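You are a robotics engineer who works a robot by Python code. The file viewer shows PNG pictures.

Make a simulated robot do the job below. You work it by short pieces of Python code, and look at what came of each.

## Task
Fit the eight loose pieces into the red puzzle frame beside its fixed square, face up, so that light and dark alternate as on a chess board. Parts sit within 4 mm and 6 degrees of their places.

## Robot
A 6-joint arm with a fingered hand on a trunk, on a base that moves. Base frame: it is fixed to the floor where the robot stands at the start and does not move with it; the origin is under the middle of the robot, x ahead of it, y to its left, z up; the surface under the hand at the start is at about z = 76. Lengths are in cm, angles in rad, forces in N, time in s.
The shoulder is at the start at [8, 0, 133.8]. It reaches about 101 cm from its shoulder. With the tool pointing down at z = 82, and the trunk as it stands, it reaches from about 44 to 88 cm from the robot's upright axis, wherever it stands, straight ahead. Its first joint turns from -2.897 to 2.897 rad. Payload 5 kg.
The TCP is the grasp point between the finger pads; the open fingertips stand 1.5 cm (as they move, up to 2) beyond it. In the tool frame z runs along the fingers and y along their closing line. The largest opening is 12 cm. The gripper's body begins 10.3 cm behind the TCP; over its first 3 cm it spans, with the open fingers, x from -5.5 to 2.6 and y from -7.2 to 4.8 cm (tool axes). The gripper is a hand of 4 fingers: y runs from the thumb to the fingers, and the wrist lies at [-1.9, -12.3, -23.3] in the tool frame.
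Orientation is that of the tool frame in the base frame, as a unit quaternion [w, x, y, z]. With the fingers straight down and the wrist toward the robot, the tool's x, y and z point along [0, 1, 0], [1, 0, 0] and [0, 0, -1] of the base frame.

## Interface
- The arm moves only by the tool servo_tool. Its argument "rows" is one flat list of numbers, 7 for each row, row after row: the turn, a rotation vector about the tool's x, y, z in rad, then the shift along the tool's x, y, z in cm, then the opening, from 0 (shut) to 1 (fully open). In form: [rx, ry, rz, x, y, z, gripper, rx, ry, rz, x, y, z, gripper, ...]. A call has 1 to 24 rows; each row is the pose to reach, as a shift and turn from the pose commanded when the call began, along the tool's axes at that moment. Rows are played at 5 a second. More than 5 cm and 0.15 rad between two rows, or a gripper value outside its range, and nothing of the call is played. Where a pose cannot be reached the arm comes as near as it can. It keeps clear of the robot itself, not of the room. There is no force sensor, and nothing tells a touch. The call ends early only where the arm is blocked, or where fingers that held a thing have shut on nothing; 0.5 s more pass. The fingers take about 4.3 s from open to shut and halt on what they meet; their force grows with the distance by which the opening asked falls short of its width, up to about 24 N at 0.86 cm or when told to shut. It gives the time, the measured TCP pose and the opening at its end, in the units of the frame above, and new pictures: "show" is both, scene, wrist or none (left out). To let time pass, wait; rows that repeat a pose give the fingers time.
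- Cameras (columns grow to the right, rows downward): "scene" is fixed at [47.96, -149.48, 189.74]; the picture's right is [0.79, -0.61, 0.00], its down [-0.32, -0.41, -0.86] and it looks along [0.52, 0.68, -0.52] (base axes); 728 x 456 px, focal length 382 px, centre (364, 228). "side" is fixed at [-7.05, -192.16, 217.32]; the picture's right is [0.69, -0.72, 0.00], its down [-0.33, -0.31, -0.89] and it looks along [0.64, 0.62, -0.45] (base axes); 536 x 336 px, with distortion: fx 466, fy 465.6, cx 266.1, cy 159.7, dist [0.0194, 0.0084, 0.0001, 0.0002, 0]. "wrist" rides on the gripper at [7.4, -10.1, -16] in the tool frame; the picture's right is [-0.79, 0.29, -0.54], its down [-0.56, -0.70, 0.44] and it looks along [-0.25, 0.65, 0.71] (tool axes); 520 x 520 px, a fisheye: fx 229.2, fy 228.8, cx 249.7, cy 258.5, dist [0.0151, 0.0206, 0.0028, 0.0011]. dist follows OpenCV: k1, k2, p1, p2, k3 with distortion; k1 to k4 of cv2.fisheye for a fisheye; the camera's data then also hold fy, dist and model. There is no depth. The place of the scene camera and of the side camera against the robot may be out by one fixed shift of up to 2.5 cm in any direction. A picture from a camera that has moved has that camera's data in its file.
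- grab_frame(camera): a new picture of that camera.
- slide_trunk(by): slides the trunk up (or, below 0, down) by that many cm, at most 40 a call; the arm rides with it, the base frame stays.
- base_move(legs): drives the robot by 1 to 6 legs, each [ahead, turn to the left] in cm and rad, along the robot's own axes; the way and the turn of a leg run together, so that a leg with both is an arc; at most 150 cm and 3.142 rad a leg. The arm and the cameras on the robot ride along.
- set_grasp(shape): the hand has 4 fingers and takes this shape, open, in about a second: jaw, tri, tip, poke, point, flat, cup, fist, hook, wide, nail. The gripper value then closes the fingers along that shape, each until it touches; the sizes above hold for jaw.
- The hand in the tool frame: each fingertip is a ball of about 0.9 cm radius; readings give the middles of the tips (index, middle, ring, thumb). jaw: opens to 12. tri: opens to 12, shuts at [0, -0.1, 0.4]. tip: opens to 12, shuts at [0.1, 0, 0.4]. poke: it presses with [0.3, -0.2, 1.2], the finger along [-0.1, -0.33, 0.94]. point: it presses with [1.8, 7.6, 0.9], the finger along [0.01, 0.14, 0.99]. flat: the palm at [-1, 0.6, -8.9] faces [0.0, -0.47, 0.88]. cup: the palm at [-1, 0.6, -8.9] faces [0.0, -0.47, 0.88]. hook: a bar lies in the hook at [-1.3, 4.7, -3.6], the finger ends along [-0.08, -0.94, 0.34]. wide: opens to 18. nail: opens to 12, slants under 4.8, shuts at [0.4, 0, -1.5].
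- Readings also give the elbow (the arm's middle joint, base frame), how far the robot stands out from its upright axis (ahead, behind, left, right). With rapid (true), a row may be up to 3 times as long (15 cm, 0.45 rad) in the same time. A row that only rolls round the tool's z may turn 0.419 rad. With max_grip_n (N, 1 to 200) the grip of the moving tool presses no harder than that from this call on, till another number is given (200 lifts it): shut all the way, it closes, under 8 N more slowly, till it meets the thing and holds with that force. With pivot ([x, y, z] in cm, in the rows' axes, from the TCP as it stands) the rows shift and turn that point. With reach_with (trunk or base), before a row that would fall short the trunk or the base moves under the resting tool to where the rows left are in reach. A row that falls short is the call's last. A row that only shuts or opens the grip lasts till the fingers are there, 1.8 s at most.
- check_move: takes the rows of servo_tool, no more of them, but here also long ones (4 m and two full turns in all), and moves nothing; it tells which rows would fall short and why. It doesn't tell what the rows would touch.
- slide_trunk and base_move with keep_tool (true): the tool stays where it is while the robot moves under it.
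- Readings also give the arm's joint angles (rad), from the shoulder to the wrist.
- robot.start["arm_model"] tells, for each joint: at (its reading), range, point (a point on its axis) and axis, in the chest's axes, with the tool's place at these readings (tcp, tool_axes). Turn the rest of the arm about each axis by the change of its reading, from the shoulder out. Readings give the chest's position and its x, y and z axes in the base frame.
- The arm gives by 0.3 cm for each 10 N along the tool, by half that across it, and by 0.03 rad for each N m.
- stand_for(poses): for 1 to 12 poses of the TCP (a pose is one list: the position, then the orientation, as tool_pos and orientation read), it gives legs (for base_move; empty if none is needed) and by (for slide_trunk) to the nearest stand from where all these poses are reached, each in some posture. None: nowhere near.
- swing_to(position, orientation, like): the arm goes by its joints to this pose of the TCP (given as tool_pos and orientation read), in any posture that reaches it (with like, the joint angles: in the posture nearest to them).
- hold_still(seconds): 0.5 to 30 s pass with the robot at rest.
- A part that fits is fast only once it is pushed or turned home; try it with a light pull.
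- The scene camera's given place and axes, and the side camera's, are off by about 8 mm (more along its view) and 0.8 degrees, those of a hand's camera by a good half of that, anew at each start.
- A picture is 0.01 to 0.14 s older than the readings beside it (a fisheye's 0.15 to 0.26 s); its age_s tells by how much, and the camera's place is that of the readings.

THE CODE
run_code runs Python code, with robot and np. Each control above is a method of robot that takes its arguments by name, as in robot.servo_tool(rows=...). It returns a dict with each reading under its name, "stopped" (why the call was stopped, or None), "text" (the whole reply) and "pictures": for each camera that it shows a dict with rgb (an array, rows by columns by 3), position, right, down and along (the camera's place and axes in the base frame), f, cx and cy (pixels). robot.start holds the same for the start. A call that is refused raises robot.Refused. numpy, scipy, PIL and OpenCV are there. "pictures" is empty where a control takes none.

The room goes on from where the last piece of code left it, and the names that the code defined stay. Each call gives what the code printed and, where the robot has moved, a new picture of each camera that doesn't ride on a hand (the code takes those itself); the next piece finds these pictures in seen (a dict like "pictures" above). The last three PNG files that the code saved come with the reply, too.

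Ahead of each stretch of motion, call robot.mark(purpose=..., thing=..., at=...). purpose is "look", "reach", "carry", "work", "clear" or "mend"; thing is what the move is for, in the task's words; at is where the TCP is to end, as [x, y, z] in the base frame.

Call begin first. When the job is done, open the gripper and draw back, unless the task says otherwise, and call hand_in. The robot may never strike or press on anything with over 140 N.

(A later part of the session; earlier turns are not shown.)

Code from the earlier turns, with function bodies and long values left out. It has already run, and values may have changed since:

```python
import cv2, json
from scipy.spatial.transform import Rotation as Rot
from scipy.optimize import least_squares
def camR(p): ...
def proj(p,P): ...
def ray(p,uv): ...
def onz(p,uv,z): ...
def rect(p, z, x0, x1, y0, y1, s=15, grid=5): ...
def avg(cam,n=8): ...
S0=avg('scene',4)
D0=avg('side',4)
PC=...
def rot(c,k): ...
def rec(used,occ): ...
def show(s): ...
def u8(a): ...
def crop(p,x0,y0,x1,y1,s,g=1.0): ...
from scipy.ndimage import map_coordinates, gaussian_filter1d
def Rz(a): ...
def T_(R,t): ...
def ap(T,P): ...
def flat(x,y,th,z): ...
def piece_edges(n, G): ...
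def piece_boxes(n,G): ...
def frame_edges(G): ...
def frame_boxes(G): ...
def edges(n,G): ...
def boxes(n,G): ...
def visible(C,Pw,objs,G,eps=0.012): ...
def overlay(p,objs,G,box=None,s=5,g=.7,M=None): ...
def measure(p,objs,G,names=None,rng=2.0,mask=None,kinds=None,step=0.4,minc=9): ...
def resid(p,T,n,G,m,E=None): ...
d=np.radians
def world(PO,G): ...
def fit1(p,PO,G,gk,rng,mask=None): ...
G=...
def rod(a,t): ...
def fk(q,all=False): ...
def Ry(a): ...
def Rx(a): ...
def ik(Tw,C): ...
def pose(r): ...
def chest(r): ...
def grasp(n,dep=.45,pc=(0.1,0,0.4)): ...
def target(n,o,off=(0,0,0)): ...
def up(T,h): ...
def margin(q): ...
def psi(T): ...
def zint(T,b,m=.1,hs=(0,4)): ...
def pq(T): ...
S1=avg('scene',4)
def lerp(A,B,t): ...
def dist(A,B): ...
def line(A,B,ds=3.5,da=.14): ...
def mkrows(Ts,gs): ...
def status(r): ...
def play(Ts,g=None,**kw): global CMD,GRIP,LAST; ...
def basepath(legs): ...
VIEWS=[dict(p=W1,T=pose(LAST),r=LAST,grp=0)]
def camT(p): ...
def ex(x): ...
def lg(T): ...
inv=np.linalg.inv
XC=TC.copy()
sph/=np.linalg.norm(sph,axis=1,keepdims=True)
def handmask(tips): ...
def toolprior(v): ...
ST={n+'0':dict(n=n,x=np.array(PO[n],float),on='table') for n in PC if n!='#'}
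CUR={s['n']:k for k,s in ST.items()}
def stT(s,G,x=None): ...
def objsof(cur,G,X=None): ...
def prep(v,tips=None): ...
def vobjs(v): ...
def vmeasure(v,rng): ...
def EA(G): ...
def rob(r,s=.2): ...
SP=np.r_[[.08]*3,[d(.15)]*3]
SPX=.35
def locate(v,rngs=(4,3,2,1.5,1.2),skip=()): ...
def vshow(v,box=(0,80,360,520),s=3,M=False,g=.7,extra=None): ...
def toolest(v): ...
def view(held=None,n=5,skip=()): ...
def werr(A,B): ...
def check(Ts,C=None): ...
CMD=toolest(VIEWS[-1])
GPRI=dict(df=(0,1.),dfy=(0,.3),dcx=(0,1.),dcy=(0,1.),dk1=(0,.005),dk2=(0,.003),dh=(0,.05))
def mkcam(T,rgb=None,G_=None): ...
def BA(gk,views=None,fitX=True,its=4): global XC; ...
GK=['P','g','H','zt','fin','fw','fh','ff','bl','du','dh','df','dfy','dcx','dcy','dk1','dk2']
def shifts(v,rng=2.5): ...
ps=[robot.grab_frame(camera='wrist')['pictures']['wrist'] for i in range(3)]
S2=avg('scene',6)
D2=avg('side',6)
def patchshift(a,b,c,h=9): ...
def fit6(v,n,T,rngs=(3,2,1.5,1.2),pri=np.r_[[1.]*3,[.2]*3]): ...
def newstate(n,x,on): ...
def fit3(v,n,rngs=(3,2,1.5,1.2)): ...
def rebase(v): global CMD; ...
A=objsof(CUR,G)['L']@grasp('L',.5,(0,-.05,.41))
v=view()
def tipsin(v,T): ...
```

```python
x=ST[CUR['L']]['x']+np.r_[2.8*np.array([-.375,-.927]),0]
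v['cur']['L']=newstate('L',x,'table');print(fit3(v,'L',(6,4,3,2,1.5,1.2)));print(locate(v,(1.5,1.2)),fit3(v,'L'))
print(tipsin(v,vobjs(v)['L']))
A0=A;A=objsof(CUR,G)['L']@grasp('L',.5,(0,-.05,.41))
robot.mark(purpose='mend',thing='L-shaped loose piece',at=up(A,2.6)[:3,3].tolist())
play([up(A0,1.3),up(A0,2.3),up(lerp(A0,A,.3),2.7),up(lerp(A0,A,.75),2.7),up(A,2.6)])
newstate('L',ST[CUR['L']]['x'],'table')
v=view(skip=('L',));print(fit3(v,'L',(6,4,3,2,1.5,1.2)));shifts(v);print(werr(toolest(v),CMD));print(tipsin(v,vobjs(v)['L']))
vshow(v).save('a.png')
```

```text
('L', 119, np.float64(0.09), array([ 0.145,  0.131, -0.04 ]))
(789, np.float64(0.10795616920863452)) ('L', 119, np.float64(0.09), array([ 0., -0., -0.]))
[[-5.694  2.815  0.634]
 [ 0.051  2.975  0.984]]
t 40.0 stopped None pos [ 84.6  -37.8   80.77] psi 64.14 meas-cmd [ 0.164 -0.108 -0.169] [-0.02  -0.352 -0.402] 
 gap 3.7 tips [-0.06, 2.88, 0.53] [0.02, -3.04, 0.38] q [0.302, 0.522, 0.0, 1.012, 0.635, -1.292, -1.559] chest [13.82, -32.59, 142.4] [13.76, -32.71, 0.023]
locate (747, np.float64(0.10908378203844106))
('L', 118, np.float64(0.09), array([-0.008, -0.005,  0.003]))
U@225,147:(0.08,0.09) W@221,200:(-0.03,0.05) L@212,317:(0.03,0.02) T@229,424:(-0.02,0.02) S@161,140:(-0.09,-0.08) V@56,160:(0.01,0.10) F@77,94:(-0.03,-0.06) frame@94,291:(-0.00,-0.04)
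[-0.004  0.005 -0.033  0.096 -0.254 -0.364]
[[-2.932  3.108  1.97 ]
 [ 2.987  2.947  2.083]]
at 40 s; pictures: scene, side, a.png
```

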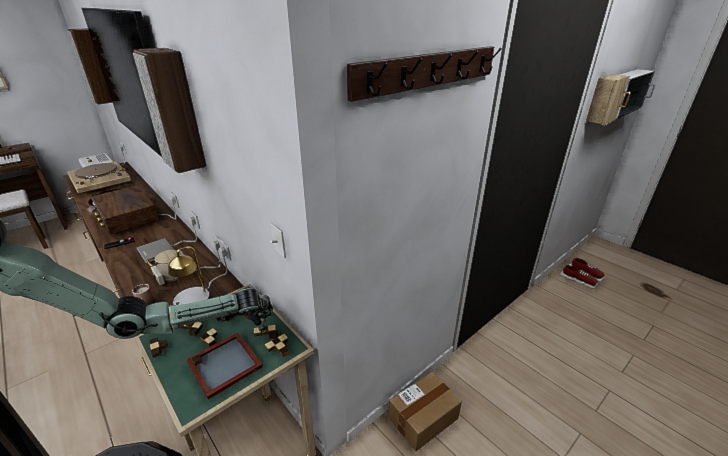

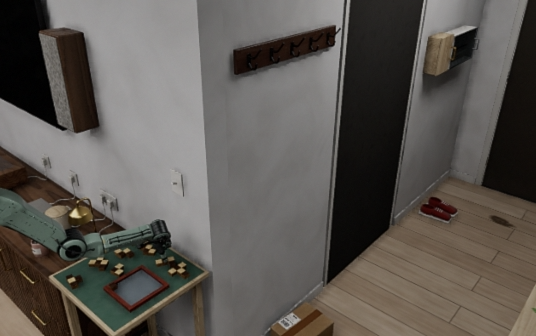

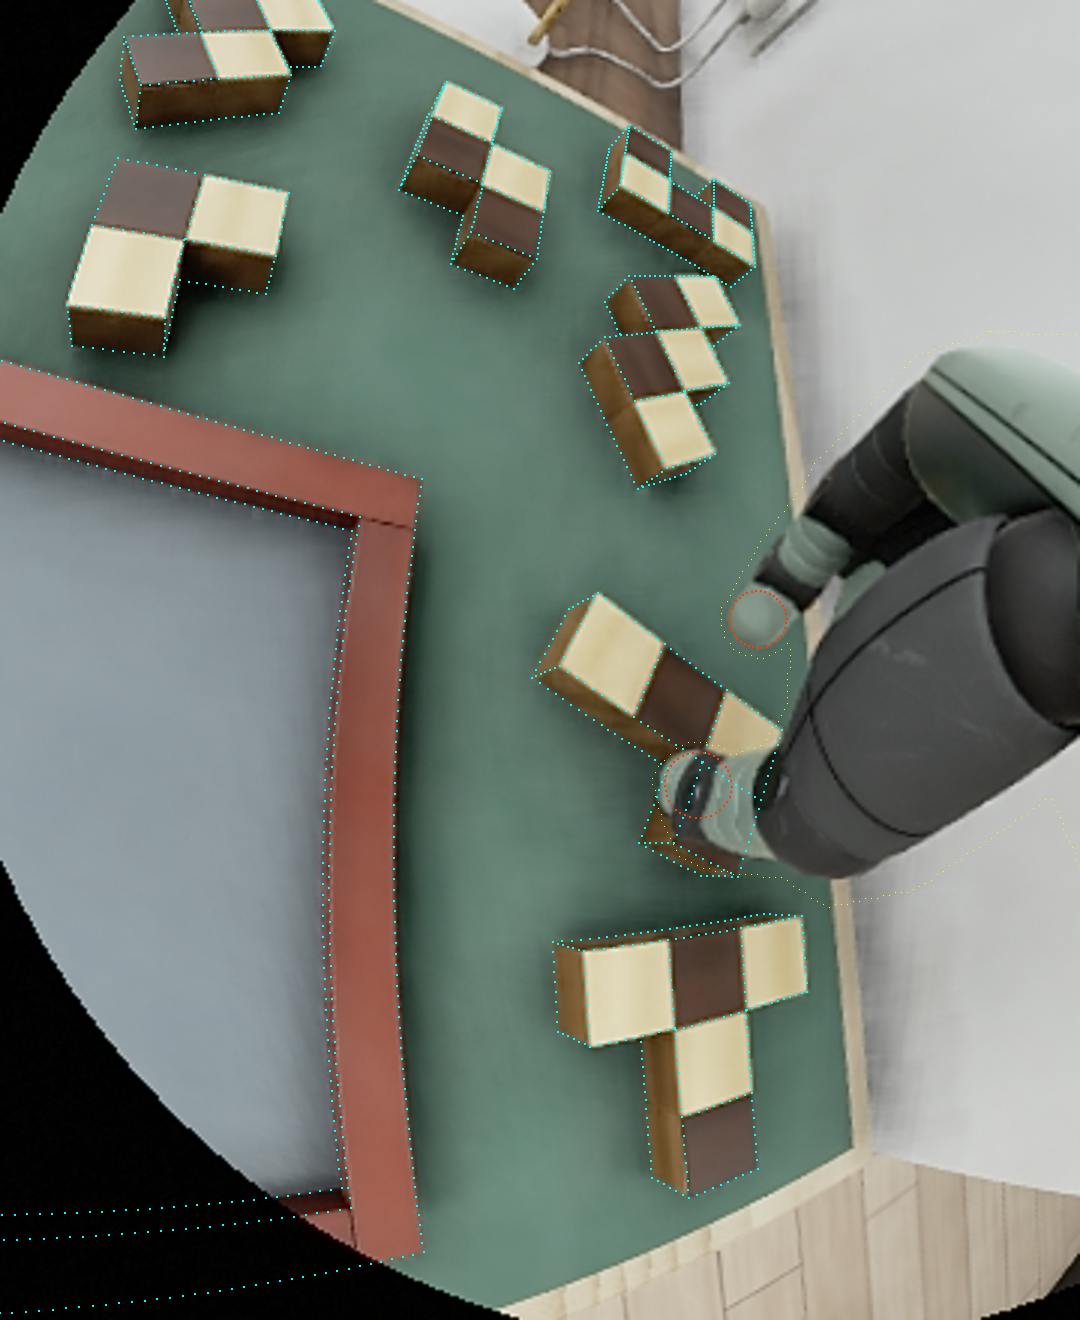

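```python
rebase(v);A=objsof(CUR,G)['L']@grasp('L',.5,(0,-.05,.43))
robot.mark(purpose='reach',thing='L-shaped loose piece',at=A[:3,3].tolist())
play([up(A,h) for h in(1.6,.7,.2,0)])
v=view(skip=('L',));shifts(v);print(werr(toolest(v),A));print(tipsin(v,vobjs(v)['L']))
assert abs(werr(toolest(v),A)[2])<.3
vshow(v,(170,230,310,370),7).save('a.png')
play([A],0.0,max_grip_n=8)
TL=objsof(CUR,G)['L'];del CUR['L']
def hview(n,HC,rngs=(5,3,2,1.5,1.2),**k):
    v=view(held=(n,HC),**k);T,k,e,sd=fit6(v,n,v['C']@HC,rngs,np.r_[[.5]*3,[.1]*3]);v['HC']=inv(v['C'])@T
    print('held',n,k,'%.2f'%e,'sd',sd[:3],np.degrees(sd[3:]),'\n slip',werr(T,v['C']@HC),'tilt',np.degrees(T[2,:2]));return v,T
v,T=hview('L',inv(v['C'])@TL);print(werr(T,TL));print(tipsin(v,T))
vshow(v,(170,230,310,370),7).save('b.png')
```

```text
est-cmd [-0.004  0.005 -0.033  0.096 -0.254 -0.364]
t 41.0 stopped None pos [ 84.52 -37.58  78.34] psi 64.63 meas-cmd [ 0.092  0.107 -0.019] [ 0.03  -0.47  -0.093] 
 gap 3.7 tips [-0.06, 2.88, 0.53] [0.02, -3.04, 0.38] q [0.3, 0.539, 0.0, 0.909, 0.653, -1.229, -1.618] chest [13.83, -32.61, 142.4] [13.76, -32.71, 0.023]
locate (806, np.float64(0.11526922316201274))
U@236,138:(-0.07,-0.04) W@236,190:(-0.00,0.02) L@221,301:(0.02,0.00) T@246,427:(-0.08,0.05) S@172,127:(0.00,-0.03) V@59,141:(-0.00,0.09) F@89,79:(-0.03,-0.04) frame@105,302:(0.03,-0.04)
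[-0.066  0.078  0.138  0.073 -0.196 -0.027]
[[-2.973  2.986 -0.442]
 [ 2.947  2.878 -0.324]]
t 42.5 stopped None pos [ 84.51 -37.58  78.33] psi 64.63 meas-cmd [ 0.082  0.107 -0.029] [ 0.03  -0.47  -0.093] 
 gap 2.35 tips [0.14, 2.02, 0.5] [-0.03, -2.25, 0.43] q [0.3, 0.538, 0.0, 0.911, 0.653, -1.229, -1.618] chest [13.82, -32.61, 142.4] [13.77, -32.71, 0.023]
locate (800, np.float64(0.11594886866603733))
held L 82 0.08 sd [0.03  0.024 0.048] [0.354 0.455 0.277] 
 slip [-0.12  -0.16   0.203  0.529  0.725  0.855] tilt [-0.186 -0.836]
[-0.124 -0.157  0.145  0.52   0.68   0.826]
[[-2.265  2.868 -0.616]
 [ 2.007  2.956 -0.514]]
at 43 s; pictures: scene, side, a.png, b.png
```

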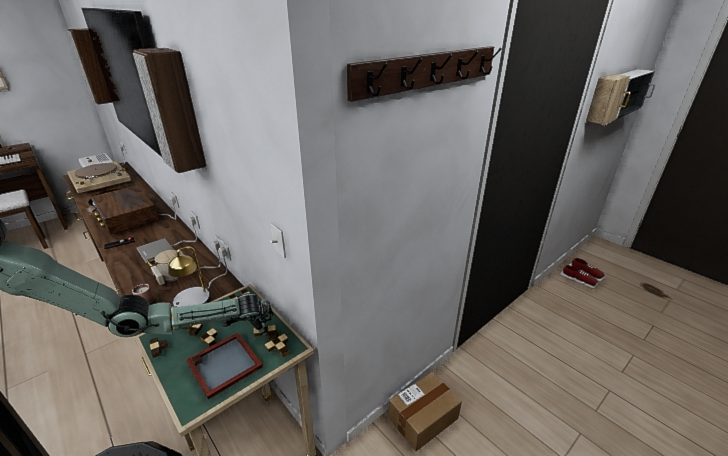

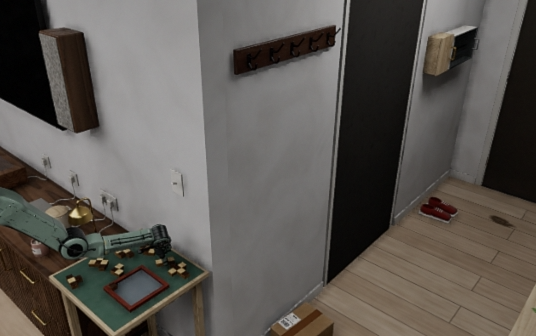

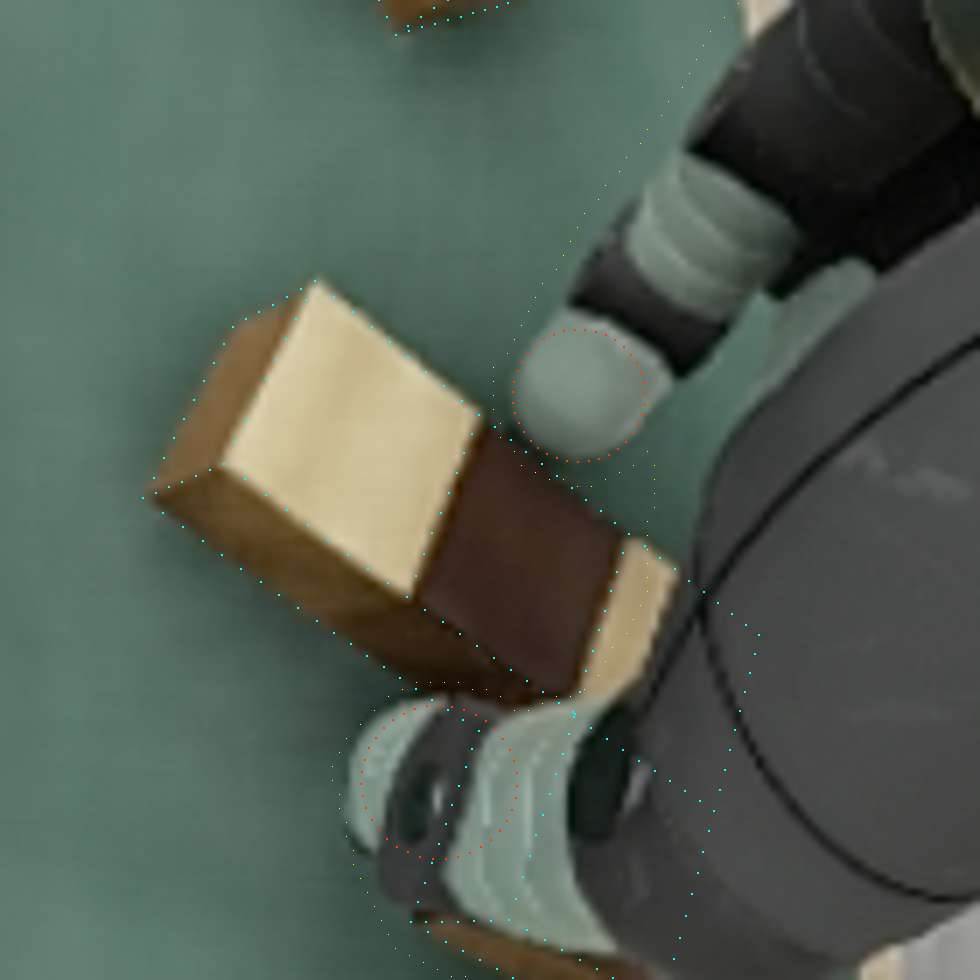

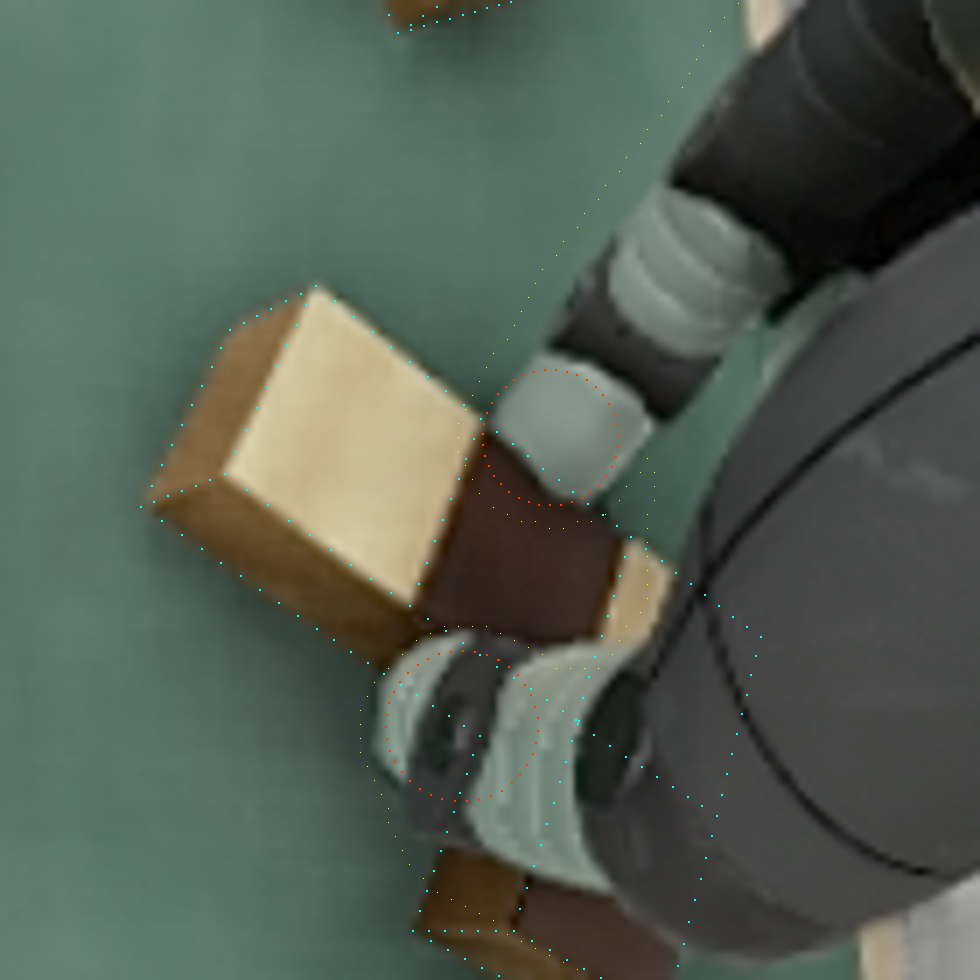

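```python
vc=v;vp=VIEWS[-2]
for w in VIEWS: vmeasure(w,1.2)
print(BA(GK))
for w in VIEWS[-4:-1]:
    for n in 'LT':
        T0=vobjs(w)[n];T,k,e,sd=fit6(w,n,T0);print(n,werr(T,T0),k,'%.2f'%e)
TL=vobjs(vp)['L']
T3,k,e,sd=fit6(vc,'L',TL,pri=np.r_[.5,.5,.002,.0002,.0002,.1]);print('flat',werr(T3,TL),k,e);print(tipsin(vc,T3))
T6,k,e,sd=fit6(vc,'L',TL);print('6',werr(T6,TL),k,e)
# mean residual by edge kind, outward positive
import collections
acc=collections.defaultdict(list)
for w in VIEWS[3:]:
    o=vobjs(w);c=mkcam(w['C'])
    for n,m in w['M'].items():
        if n==w.get('held'): continue
        r=resid(c,o[n],n,G,m)/m['w']
        for kk in set(m['K']): acc[kk]+=list(r[m['K']==kk])
print({str(k):(len(a),round(np.median(a),2),round(np.median(np.abs(a)),2)) for k,a in acc.items()})
for w in VIEWS[3:]: print(werr(toolest(w),toolprior(w)))
```

```text
BA med [0.1  0.08 0.09 0.1  0.11 0.1  0.1  0.11] {'P': '2.786(0.008)', 'g': '0.044(0.002)', 'H': '1.888(0.008)', 'zt': '76.462(0.185)', 'fin': '8.444(0.022)', 'fw': '1.547(0.005)', 'fh': '1.761(0.016)', 'ff': '0.672(0.016)', 'bl': '0.084(0.010)', 'du': '0.002(0.014)', 'dh': '0.027(0.047)', 'df': '-0.429(0.250)', 'dfy': '0.392(0.101)', 'dcx': '0.192(0.315)', 'dcy': '-0.631(0.414)', 'dk1': '0.001(0.001)', 'dk2': '-0.000(0.001)'} 
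 cam in tool [  7.135  -9.418 -16.059] tcp shift [-0.237  0.637 -0.018] [-0.057  0.393  0.465]
L [ 0.006 -0.002 -0.015  0.516 -0.83  -0.133] 117 0.08
T [ 0.007 -0.012 -0.029  0.19  -0.385  0.073] 192 0.11
L [ 0.006  0.003 -0.019  0.331 -0.495 -0.14 ] 117 0.07
T [ 0.022 -0.016 -0.055  0.173 -0.537  0.116] 193 0.10
L [ 0.003  0.004 -0.015  0.429 -0.694 -0.089] 85 0.06
T [ 0.03  -0.024 -0.073  0.192 -0.69   0.139] 199 0.12
flat [-0.035 -0.109  0.     0.     0.     0.46 ] 81 0.11952583442108483
[[-2.153  2.806 -0.5  ]
 [ 2.118  2.932 -0.409]]
6 [-0.135 -0.163  0.16   0.513  0.654  0.815] 83 0.07440907107652822
{'ver': (284, np.float64(0.03), np.float64(0.21)), 'tl': (1146, np.float64(-0.03), np.float64(0.09)), 'td': (684, np.float64(-0.02), np.float64(0.25)), 'in': (548, np.float64(0.08), np.float64(0.1)), 'bot': (685, np.float64(0.03), np.float64(0.17)), 'fit': (189, np.float64(-0.07), np.float64(0.09)), 'fot': (358, np.float64(0.0), np.float64(0.07)), 'fib': (195, np.float64(0.14), np.float64(0.17))}
[ 0.063  0.013 -0.122 -0.064  0.094  0.098]
[-0.037  0.139  0.005  0.238  0.007  0.122]
[-0.117  0.072  0.014  0.059  0.007 -0.008]
[-0.04  -0.085  0.035  0.002  0.094 -0.01 ]
[-0.032 -0.086 -0.013 -0.005  0.057 -0.031]
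at 43 s; pictures: none, as the robot has not moved
```

```python
def sm(t): t=np.clip(t,0,1);return t*t*(3-2*t)
def travel(A,B,zt,h0=2.,h1=1.2,vmax=3.,v0=.8,v1=.6):
    # rise from A, cross at height zt while turning through psi=0, sink to B
    pa,pb=d(psi(A)),d(psi(B));Ra=Rz(-pa)@A[:3,:3];Rb=Rz(-pb)@B[:3,:3];rv=Rot.from_matrix(Rb@Ra.T).as_rotvec()
    def at(s,z): return T_(Rz(pa+(pb-pa)*s)@Rot.from_rotvec(rv*s).as_matrix()@Ra,np.r_[A[:2,3]*(1-s)+B[:2,3]*s,z])
    za,zb=A[2,3],B[2,3];z0=min(za+h0,zt);z1=min(zb+h1,zt);D=[];t=np.linspace(0,1,40);e=.14
    D+=[at(0,za+(z0-za)*a) for a in t]
    D+=[at(e*a*a,z0+(zt-z0)*(1-(1-a)**2)) for a in t]
    D+=[at(e+(1-2*e)*a,zt) for a in np.linspace(0,1,120)]
    D+=[at(1-e*(1-a)**2,zt+(z1-zt)*a*a) for a in t]
    D+=[at(1,z1+(zb-z1)*a) for a in t]
    dd=np.array([dist(a,b) for a,b in zip(D[:-1],D[1:])]);L=np.cumsum(dd[:,0])
    vv=np.minimum(vmax,np.minimum(v0+.7*L,v1+.6*(L[-1]-L)));c=np.r_[0,np.cumsum(np.maximum(dd[:,0]/vv,dd[:,1]/.147)+1e-9)]
    n=int(np.ceil(c[-1]));out=[]
    for k in range(1,n+1):
        f=np.interp(c[-1]*k/n,c,np.arange(len(D)));i=min(int(f),len(D)-2);out.append(lerp(D[i],D[i+1],f-i))
    return out
def tgt(n,du=0,dv=0,h=0,yaw=0):
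    T=target(n,objsof(CUR,G),(du,dv,h));c=ap(T,com(n));R=Rz(d(yaw));return T_(R,c-R@c)@T
def com(n): return np.r_[np.mean([c[:2] for c in PC[n]],0)*G['P'],-G['H']/2]
def rel(n,T):
    F=objsof(CUR,G)['frame'];a=inv(F)@T;b=inv(F)@tgt(n)
    return np.r_[ap(a,com(n))-ap(b,com(n)),np.degrees(Rot.from_matrix(a[:3,:3]@b[:3,:3].T).as_rotvec())]
def toolfor(v,Tp): return Tp@inv(XC@v['HC'])
v=vc;v['HC']=inv(v['C'])@T6;rebase(v)
B=toolfor(v,tgt('L',-.15,.15,1.7));Ts=travel(CMD,B,CMD[2,3]+4.2,2.2,.5);assert check(Ts)>.05
robot.mark(purpose='carry',thing='L-shaped loose piece',at=toolfor(v,tgt('L',0,0,.6))[:3,3].tolist())
play(Ts)
v,T=hview('L',v['HC']);print('rel',rel('L',T),'tool-cmd',werr(toolest(v),CMD));shifts(v);print(tipsin(v,T))
vshow(v,(0,80,440,520)).save('a.png');vshow(v,(170,230,310,370),7).save('b.png')
```

```text
est-cmd [ 0.067  0.035  0.005 -0.007 -0.259 -0.071]
rows 22 min margin 0.24 at 20
t 47.4 stopped None pos [ 61.96 -50.3   80.69] psi -88.39 meas-cmd [ 0.069 -0.181  0.074] [-0.034  0.085  0.283] 
 gap 2.35 tips [0.14, 2.02, 0.5] [0.01, -2.07, 0.3] q [0.157, 0.115, 0.0, 1.611, -0.679, -1.749, 1.23] chest [13.81, -32.59, 142.4] [13.76, -32.71, 0.023]
locate (372, np.float64(0.10973030473529452))
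held L 82 0.06 sd [0.024 0.019 0.039] [0.317 0.358 0.221] 
 slip [-0.019 -0.034 -0.01   0.178 -0.139 -0.509] tilt [ 0.306 -0.106]
rel [-0.056 -0.202  1.89   0.107  0.306 -0.312] tool-cmd [-0.333 -0.107  0.205  0.131  0.044  0.196]
T@36,163:(0.06,0.01) frame@151,349:(-0.03,-0.04) #@197,470:(0.97,0.87) L@223,314:(-0.01,0.00)
[[-2.219  2.858 -0.603]
 [ 1.872  2.93  -0.388]]
at 47 s; pictures: scene, side, a.png, b.png
```

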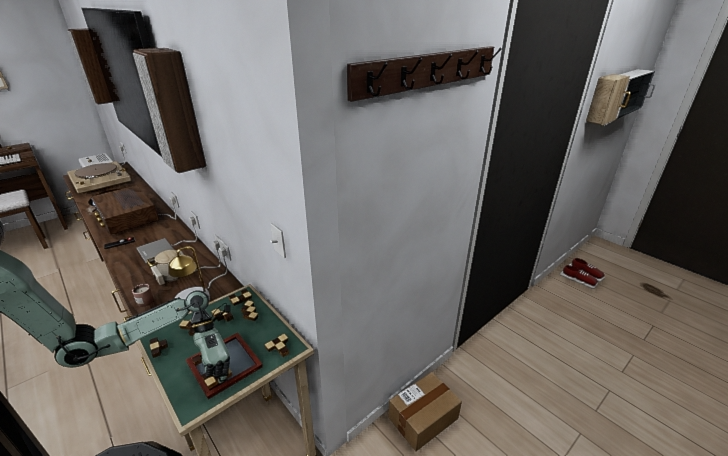

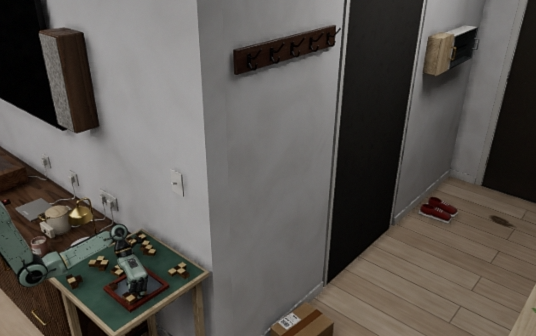

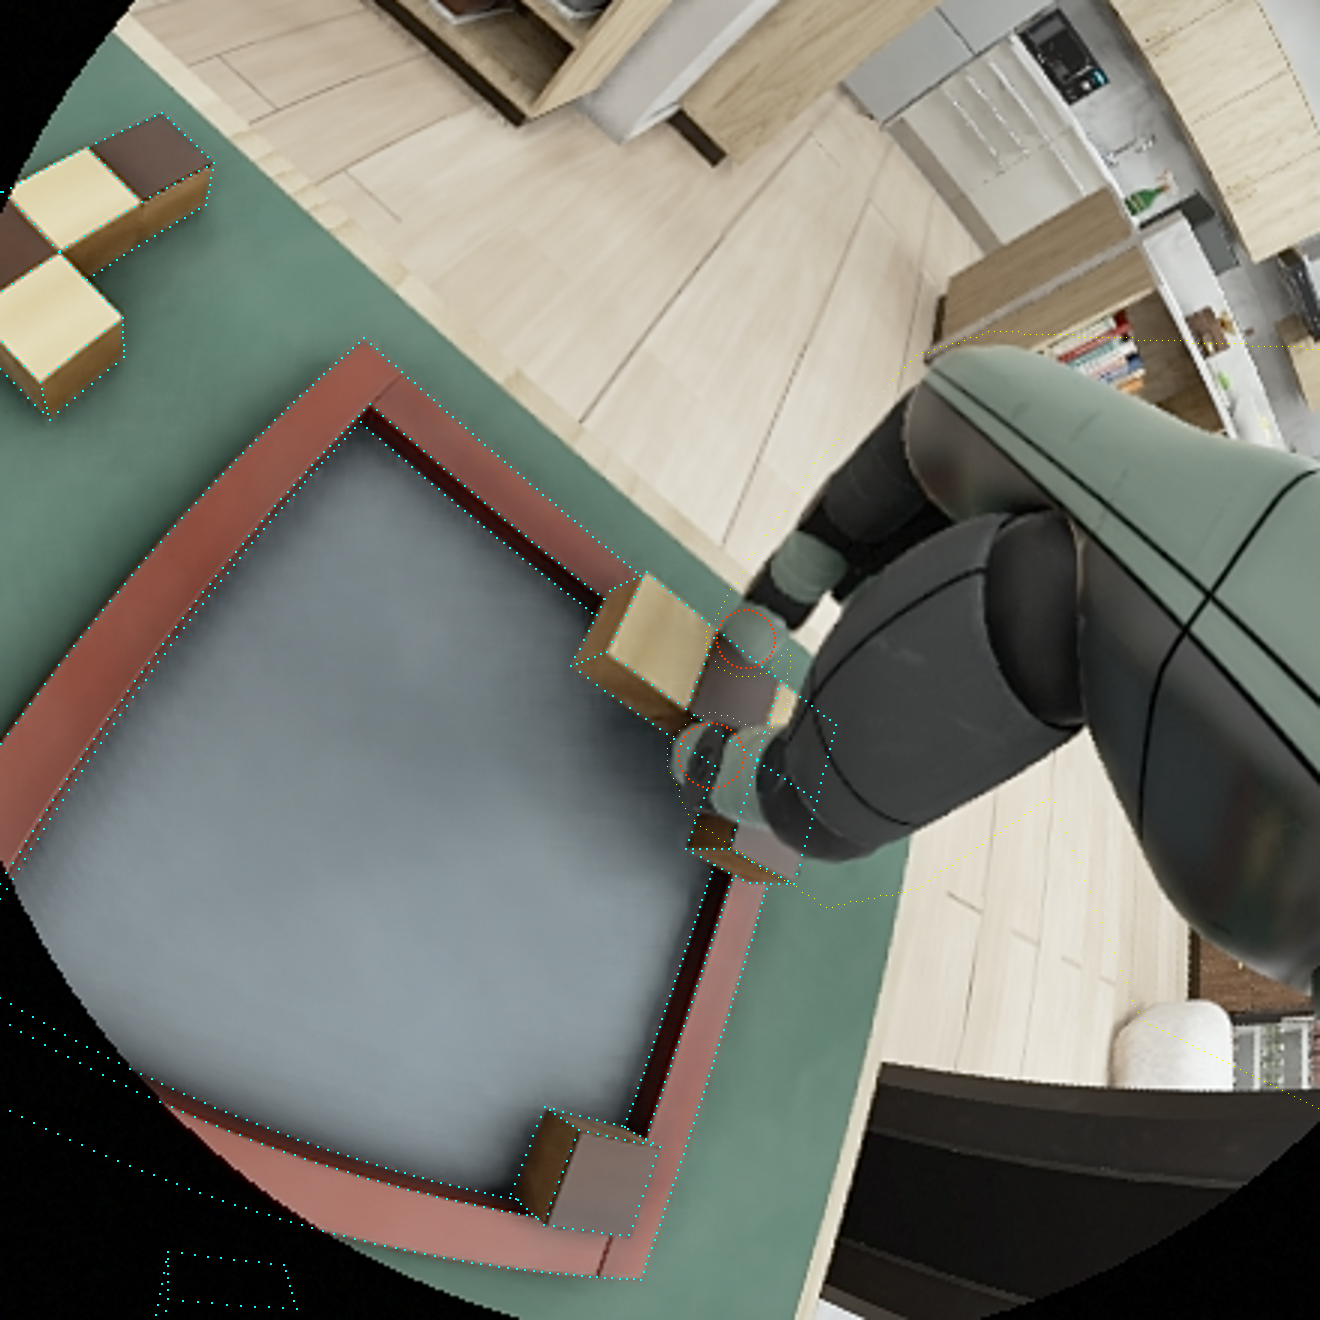

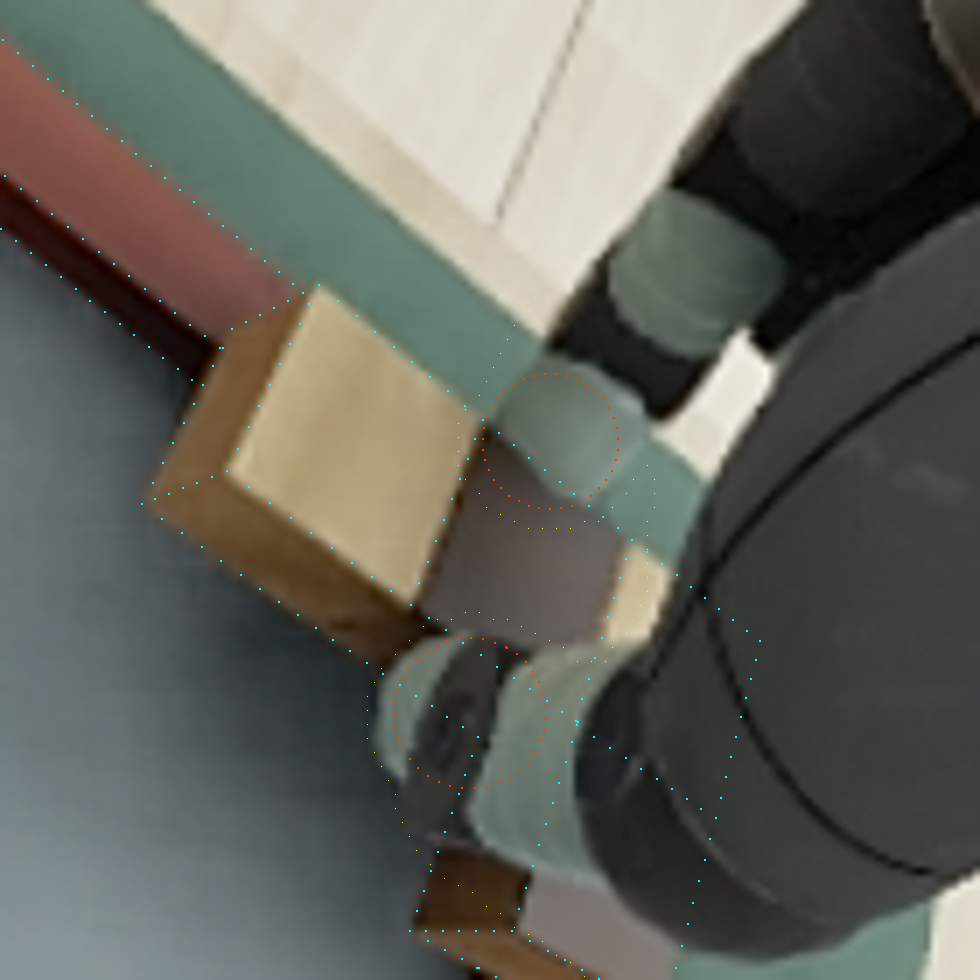

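```python
def handmask(tips):
    c=mkcam(XC);m=np.zeros((520,520),np.uint8);I=np.array(tips[0]);Th=np.array(tips[3]);e=int(np.clip((-Th[1]-2.15)*9,0,10))
    cv2.fillPoly(m,[np.array([(520,200),(330,190),(305,198),(270,235),(264,262),(275,275),(266,290),(264,315),(250,335),(250,355+e),(273,371+e),(288,370+e),(345,325+e),(380,420),(440,450),(520,450)],np.int32)],1)
    def hull(L,extra=[]):
        q=np.concatenate([proj(c,np.array(a)+r*sph) for a,r in L]+[np.array(extra,float).reshape(-1,2)]);cv2.fillConvexPoly(m,cv2.convexHull(np.round(q).astype(np.int32)),1)
    I2=I+[0.1,min(1.5,6.9-I[1]),-1.5];T2=Th+[0,-max(0,min(1.4,(6.5+Th[1])*.4)),-1.5]
    hull([(I,1.2),(I2,1.3)]);hull([(I2,1.3)],[(268,240),(290,262)])
    hull([(Th+[0,-.1,.1],1.25),(T2,1.45)]);hull([(T2,1.45)],[(262,325),(258,362+e)])
    return m>0
GPRI['dh']=(0,.3)
for w in VIEWS: w['mask']=handmask(w['tips'])
for rng in(2.5,1.5):
    for w in VIEWS: vmeasure(w,rng)
    s=BA(GK)
print(s)
for w in VIEWS: print(werr(toolest(w),toolprior(w)))
def refit(v):
    n=v['held'];T,k,e,sd=fit6(v,n,v['C']@v['HC'],(2,1.5,1.2),np.r_[[.5]*3,[.1]*3]);v['HC']=inv(v['C'])@T;print('held',k,'%.2f'%e,'rel',rel(n,T));return T
T=refit(v);shifts(v);print(tipsin(v,T))
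vshow(v,(130,360,280,520),7,M=True).save('a.png');vshow(v,(80,180,240,330),7,M=True).save('b.png')
```

```text
BA med [0.09 0.08 0.09 0.1  0.11 0.1  0.1  0.11 0.1 ] {'P': '2.792(0.007)', 'g': '0.043(0.002)', 'H': '1.889(0.007)', 'zt': '76.253(0.133)', 'fin': '8.462(0.020)', 'fw': '1.548(0.004)', 'fh': '1.758(0.015)', 'ff': '0.665(0.015)', 'bl': '0.075(0.009)', 'du': '-0.009(0.010)', 'dh': '0.186(0.023)', 'df': '-0.372(0.224)', 'dfy': '0.356(0.091)', 'dcx': '0.154(0.300)', 'dcy': '-0.628(0.374)', 'dk1': '0.001(0.001)', 'dk2': '-0.001(0.001)'} 
 cam in tool [  7.011  -9.368 -15.89 ] tcp shift [-0.322  0.724  0.146] [-0.076  0.387  0.232]
[ 0.007 -0.043  0.107 -0.119  0.067 -0.058]
[ 0.109 -0.056 -0.044 -0.063 -0.018 -0.046]
[ 0.095  0.074  0.064 -0.099  0.065 -0.064]
[ 0.055  0.002 -0.148 -0.052  0.086  0.119]
[-0.042  0.135 -0.03   0.257 -0.005  0.142]
[-0.115  0.062 -0.019  0.078 -0.003  0.012]
[-0.037 -0.096 -0.     0.02   0.082  0.009]
[-0.03  -0.098 -0.048  0.011  0.047 -0.013]
[-0.042  0.019  0.119  0.058 -0.006 -0.125]
held 93 0.08 rel [-0.051 -0.206  1.902  0.067  0.776 -0.216]
T@36,163:(0.04,0.00) frame@151,349:(-0.02,-0.03) #@196,471:(-0.11,0.10) L@226,318:(0.00,-0.01)
[[-2.109  2.73  -0.412]
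 [ 1.984  2.779 -0.232]]
at 47 s; pictures: a.png, b.png
```

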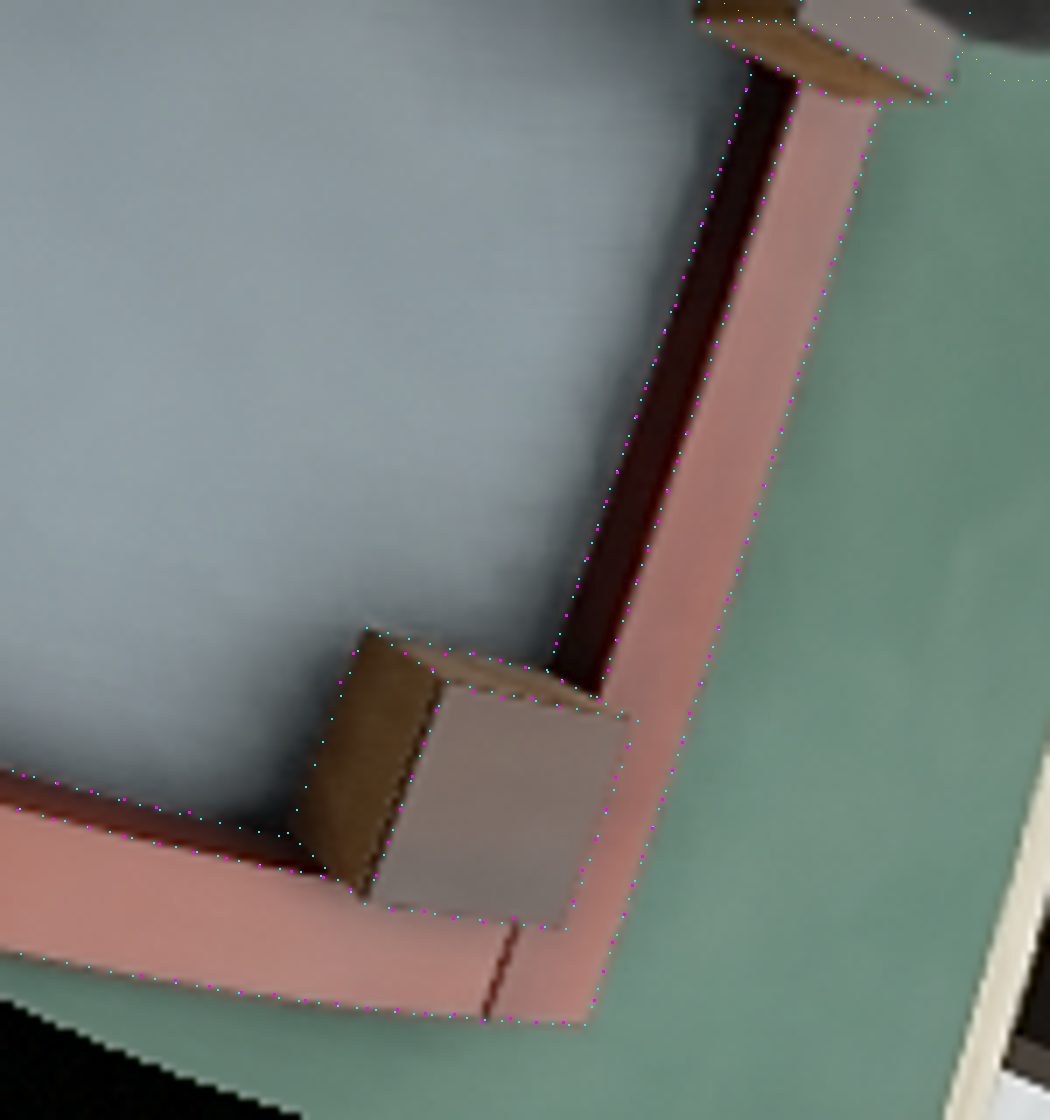

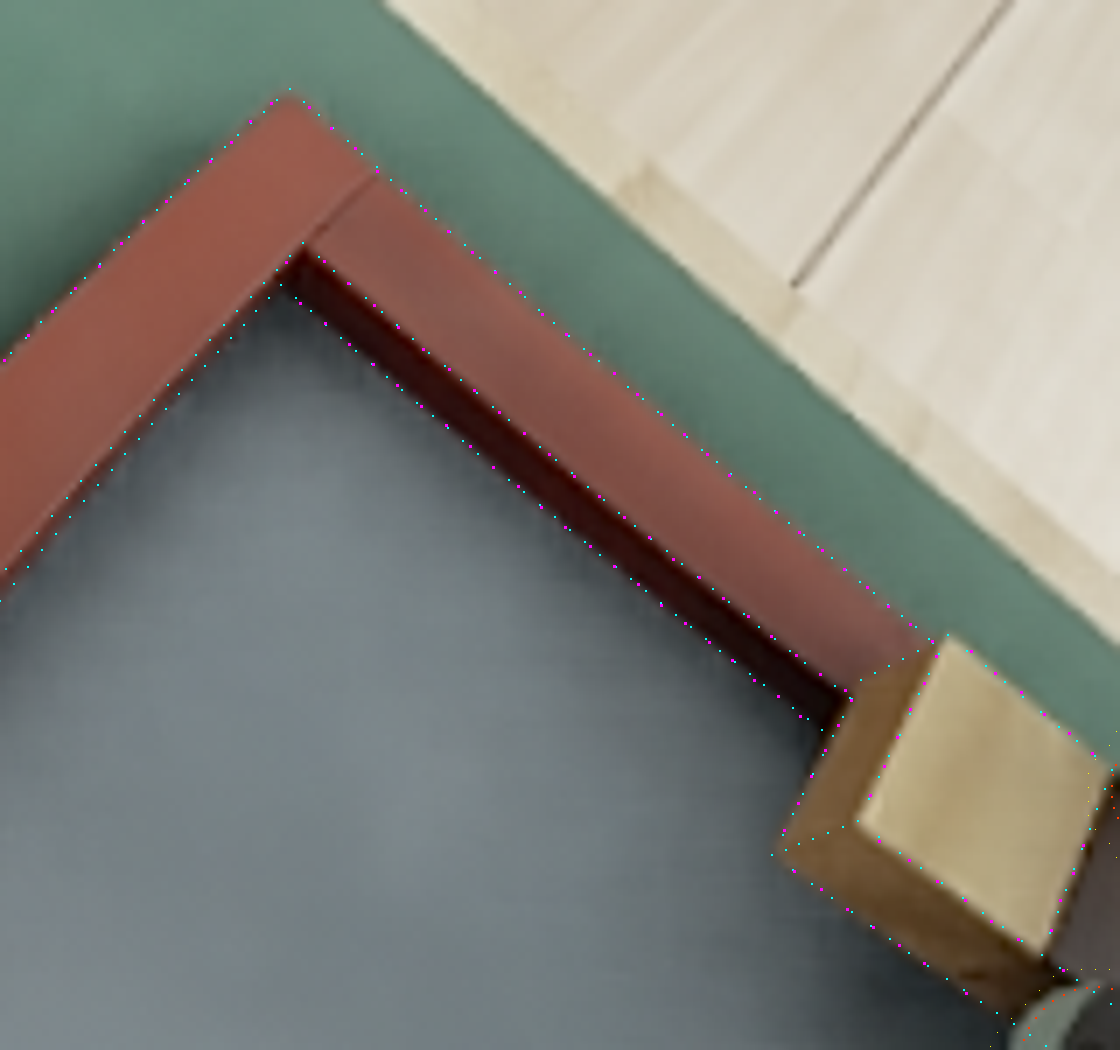

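```python
rebase(v)
Ts=[toolfor(v,tgt('L',*a)) for a in[(-.1,.12,1.65),(-.1,.12,1.1),(-.06,.06,.68),(.06,-.06,.58)]]
robot.mark(purpose='carry',thing='L-shaped loose piece',at=Ts[-1][:3,3].tolist())
play(Ts)
v,T=hview('L',v['HC']);print('rel',rel('L',T),'tool-cmd',werr(toolest(v),CMD));shifts(v)
vshow(v,(130,220,320,420),6).save('a.png')
```

```text
est-cmd [-0.012 -0.1    0.168  0.127  0.033  0.22 ]
t 48.5 stopped None pos [ 62.17 -50.25  79.53] psi -88.43 meas-cmd [0.136 0.057 0.058] [-0.191 -0.11  -0.189] 
 gap 2.35 tips [0.14, 2.02, 0.5] [-0.04, -2.18, 0.36] q [0.15, 0.117, 0.0, 1.569, -0.688, -1.719, 1.26] chest [13.82, -32.58, 142.4] [13.77, -32.71, 0.023]
locate (376, np.float64(0.08409002872074556))
held L 82 0.08 sd [0.029 0.021 0.045] [0.317 0.347 0.225] 
 slip [-0.009  0.002 -0.01  -0.15   0.02   0.042] tilt [-0.167  0.054]
rel [-0.043  0.01   0.62  -0.054 -0.167 -0.06 ] tool-cmd [ 0.075  0.108  0.05  -0.019  0.028 -0.103]
T@39,154:(0.03,0.02) frame@163,339:(-0.01,-0.02) #@209,477:(-0.11,0.10) L@226,315:(-0.00,0.03)
at 49 s; pictures: scene, side, a.png
```

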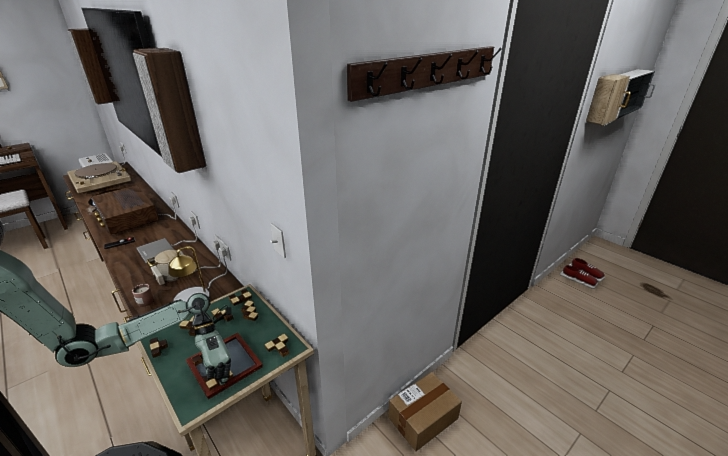

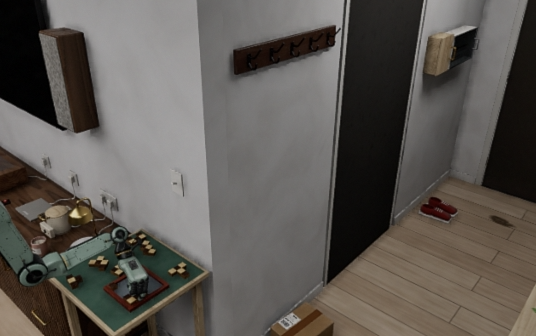

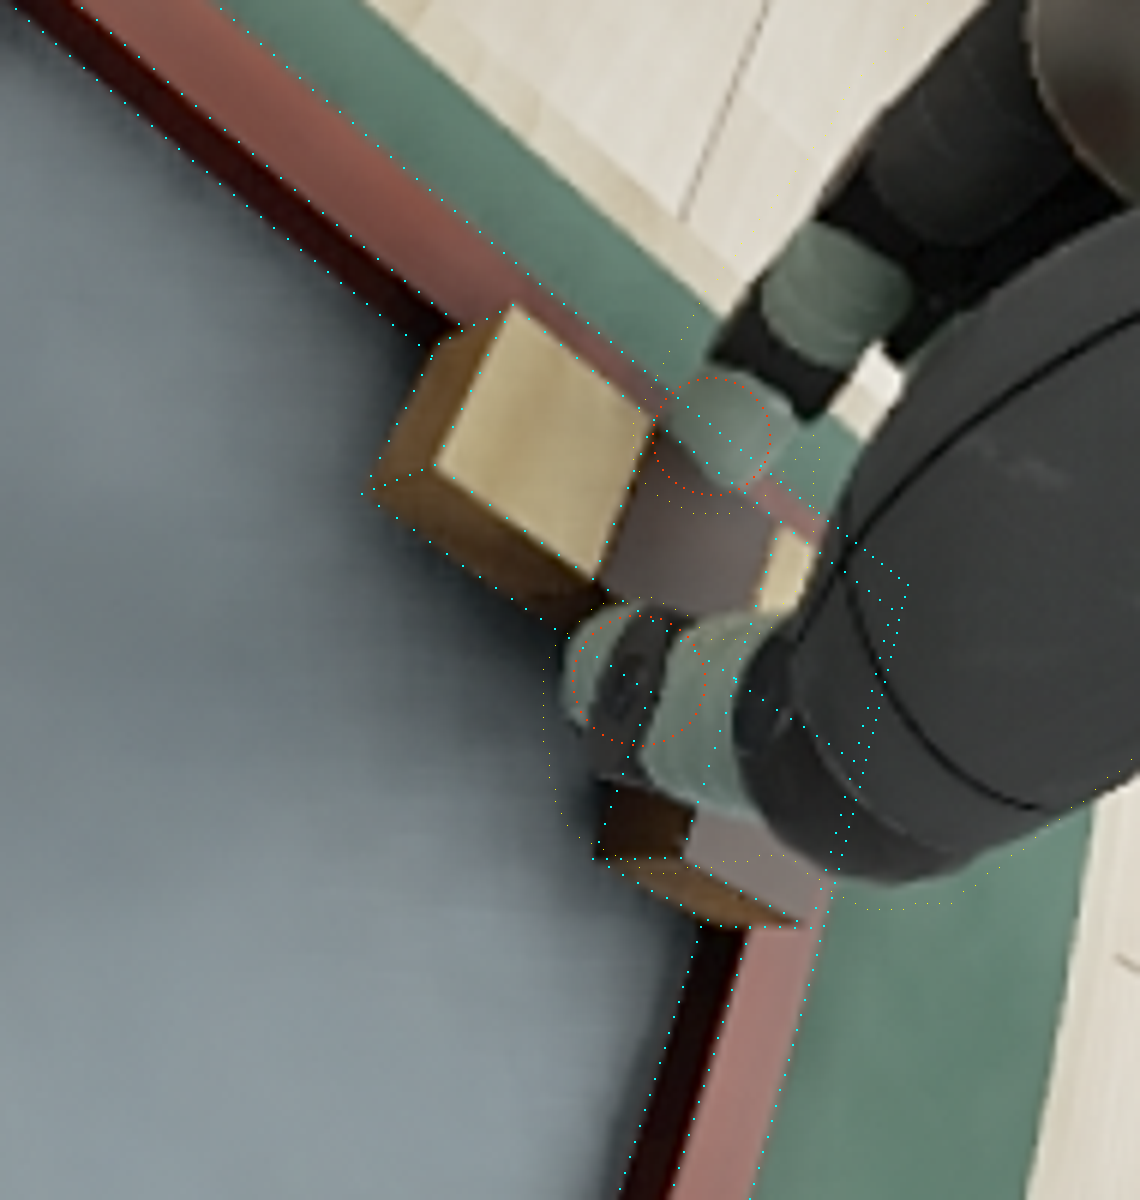

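```python
rebase(v)
B=toolfor(v,tgt('L',.10,-.09,.55))
robot.mark(purpose='carry',thing='L-shaped loose piece',at=B[:3,3].tolist())
play([B])
v,T=hview('L',v['HC']);print('rel',rel('L',T),'tool-cmd',werr(toolest(v),CMD))
robot.mark(purpose='clear',thing='L-shaped loose piece',at=B[:3,3].tolist())
play([B],.29)
def xyth(T): return np.array([T[0,3],T[1,3],np.arctan2(T[1,1],T[0,1])])
def placed(n,T):
    newstate(n,xyth(T),'floor');v=view(skip=(n,));print(fit3(v,n,(4,3,2,1.5,1.2)));T3=vobjs(v)[n];T6,k,e,sd=fit6(v,n,T3)
    print('flat rel',rel(n,T3),'\n6dof rel',rel(n,T6),k,'%.2f'%e);shifts(v);print(tipsin(v,T3));return v
v=placed('L',T)
vshow(v,(130,220,320,420),6).save('a.png')
```

```text
est-cmd [ 0.075  0.108  0.05  -0.019  0.028 -0.103]
t 49.1 stopped None pos [ 62.11 -50.55  79.42] psi -88.30 meas-cmd [ 0.096 -0.201 -0.031] [-0.442 -0.205 -0.021] 
 gap 2.36 tips [0.05, 1.92, 0.39] [0.09, -2.19, 0.44] q [0.154, 0.115, 0.0, 1.569, -0.688, -1.714, 1.258] chest [13.79, -32.54, 142.4] [13.77, -32.71, 0.023]
locate (368, np.float64(0.08802039995136093))
held L 86 0.08 sd [0.03  0.023 0.048] [0.344 0.354 0.231] 
 slip [ 0.038  0.025  0.049 -0.537 -0.859 -0.239] tilt [-0.768 -0.864]
rel [ 0.075 -0.065  0.591  0.862 -0.77  -0.243] tool-cmd [-0.031 -0.001  0.053 -0.197 -0.034 -0.003]
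t 50.5 stopped None pos [ 61.9  -50.45  79.38] psi -88.43 meas-cmd [-0.114 -0.101 -0.071] [-0.341 -0.09  -0.146] 
 gap 3.59 tips [0.15, 2.53, 0.51] [-0.01, -2.8, 0.28] q [0.154, 0.115, 0.0, 1.569, -0.689, -1.716, 1.258] chest [13.77, -32.56, 142.4] [13.76, -32.71, 0.023]
locate (370, np.float64(0.09245819781489192))
('L', 94, np.float64(0.11), array([0.068, 0.015, 0.006]))
flat rel [ 0.072 -0.015  0.     0.     0.     0.134] 
6dof rel [ 0.004  0.024  0.137 -0.699  0.175 -0.02 ] 92 0.07
T@37,152:(0.04,0.03) frame@162,328:(-0.02,-0.02) L@222,309:(0.09,0.06) #@208,480:(-0.07,0.02)
[[-2.731  2.942  0.151]
 [ 2.603  2.981  0.342]]
at 51 s; pictures: scene, side, a.png
```

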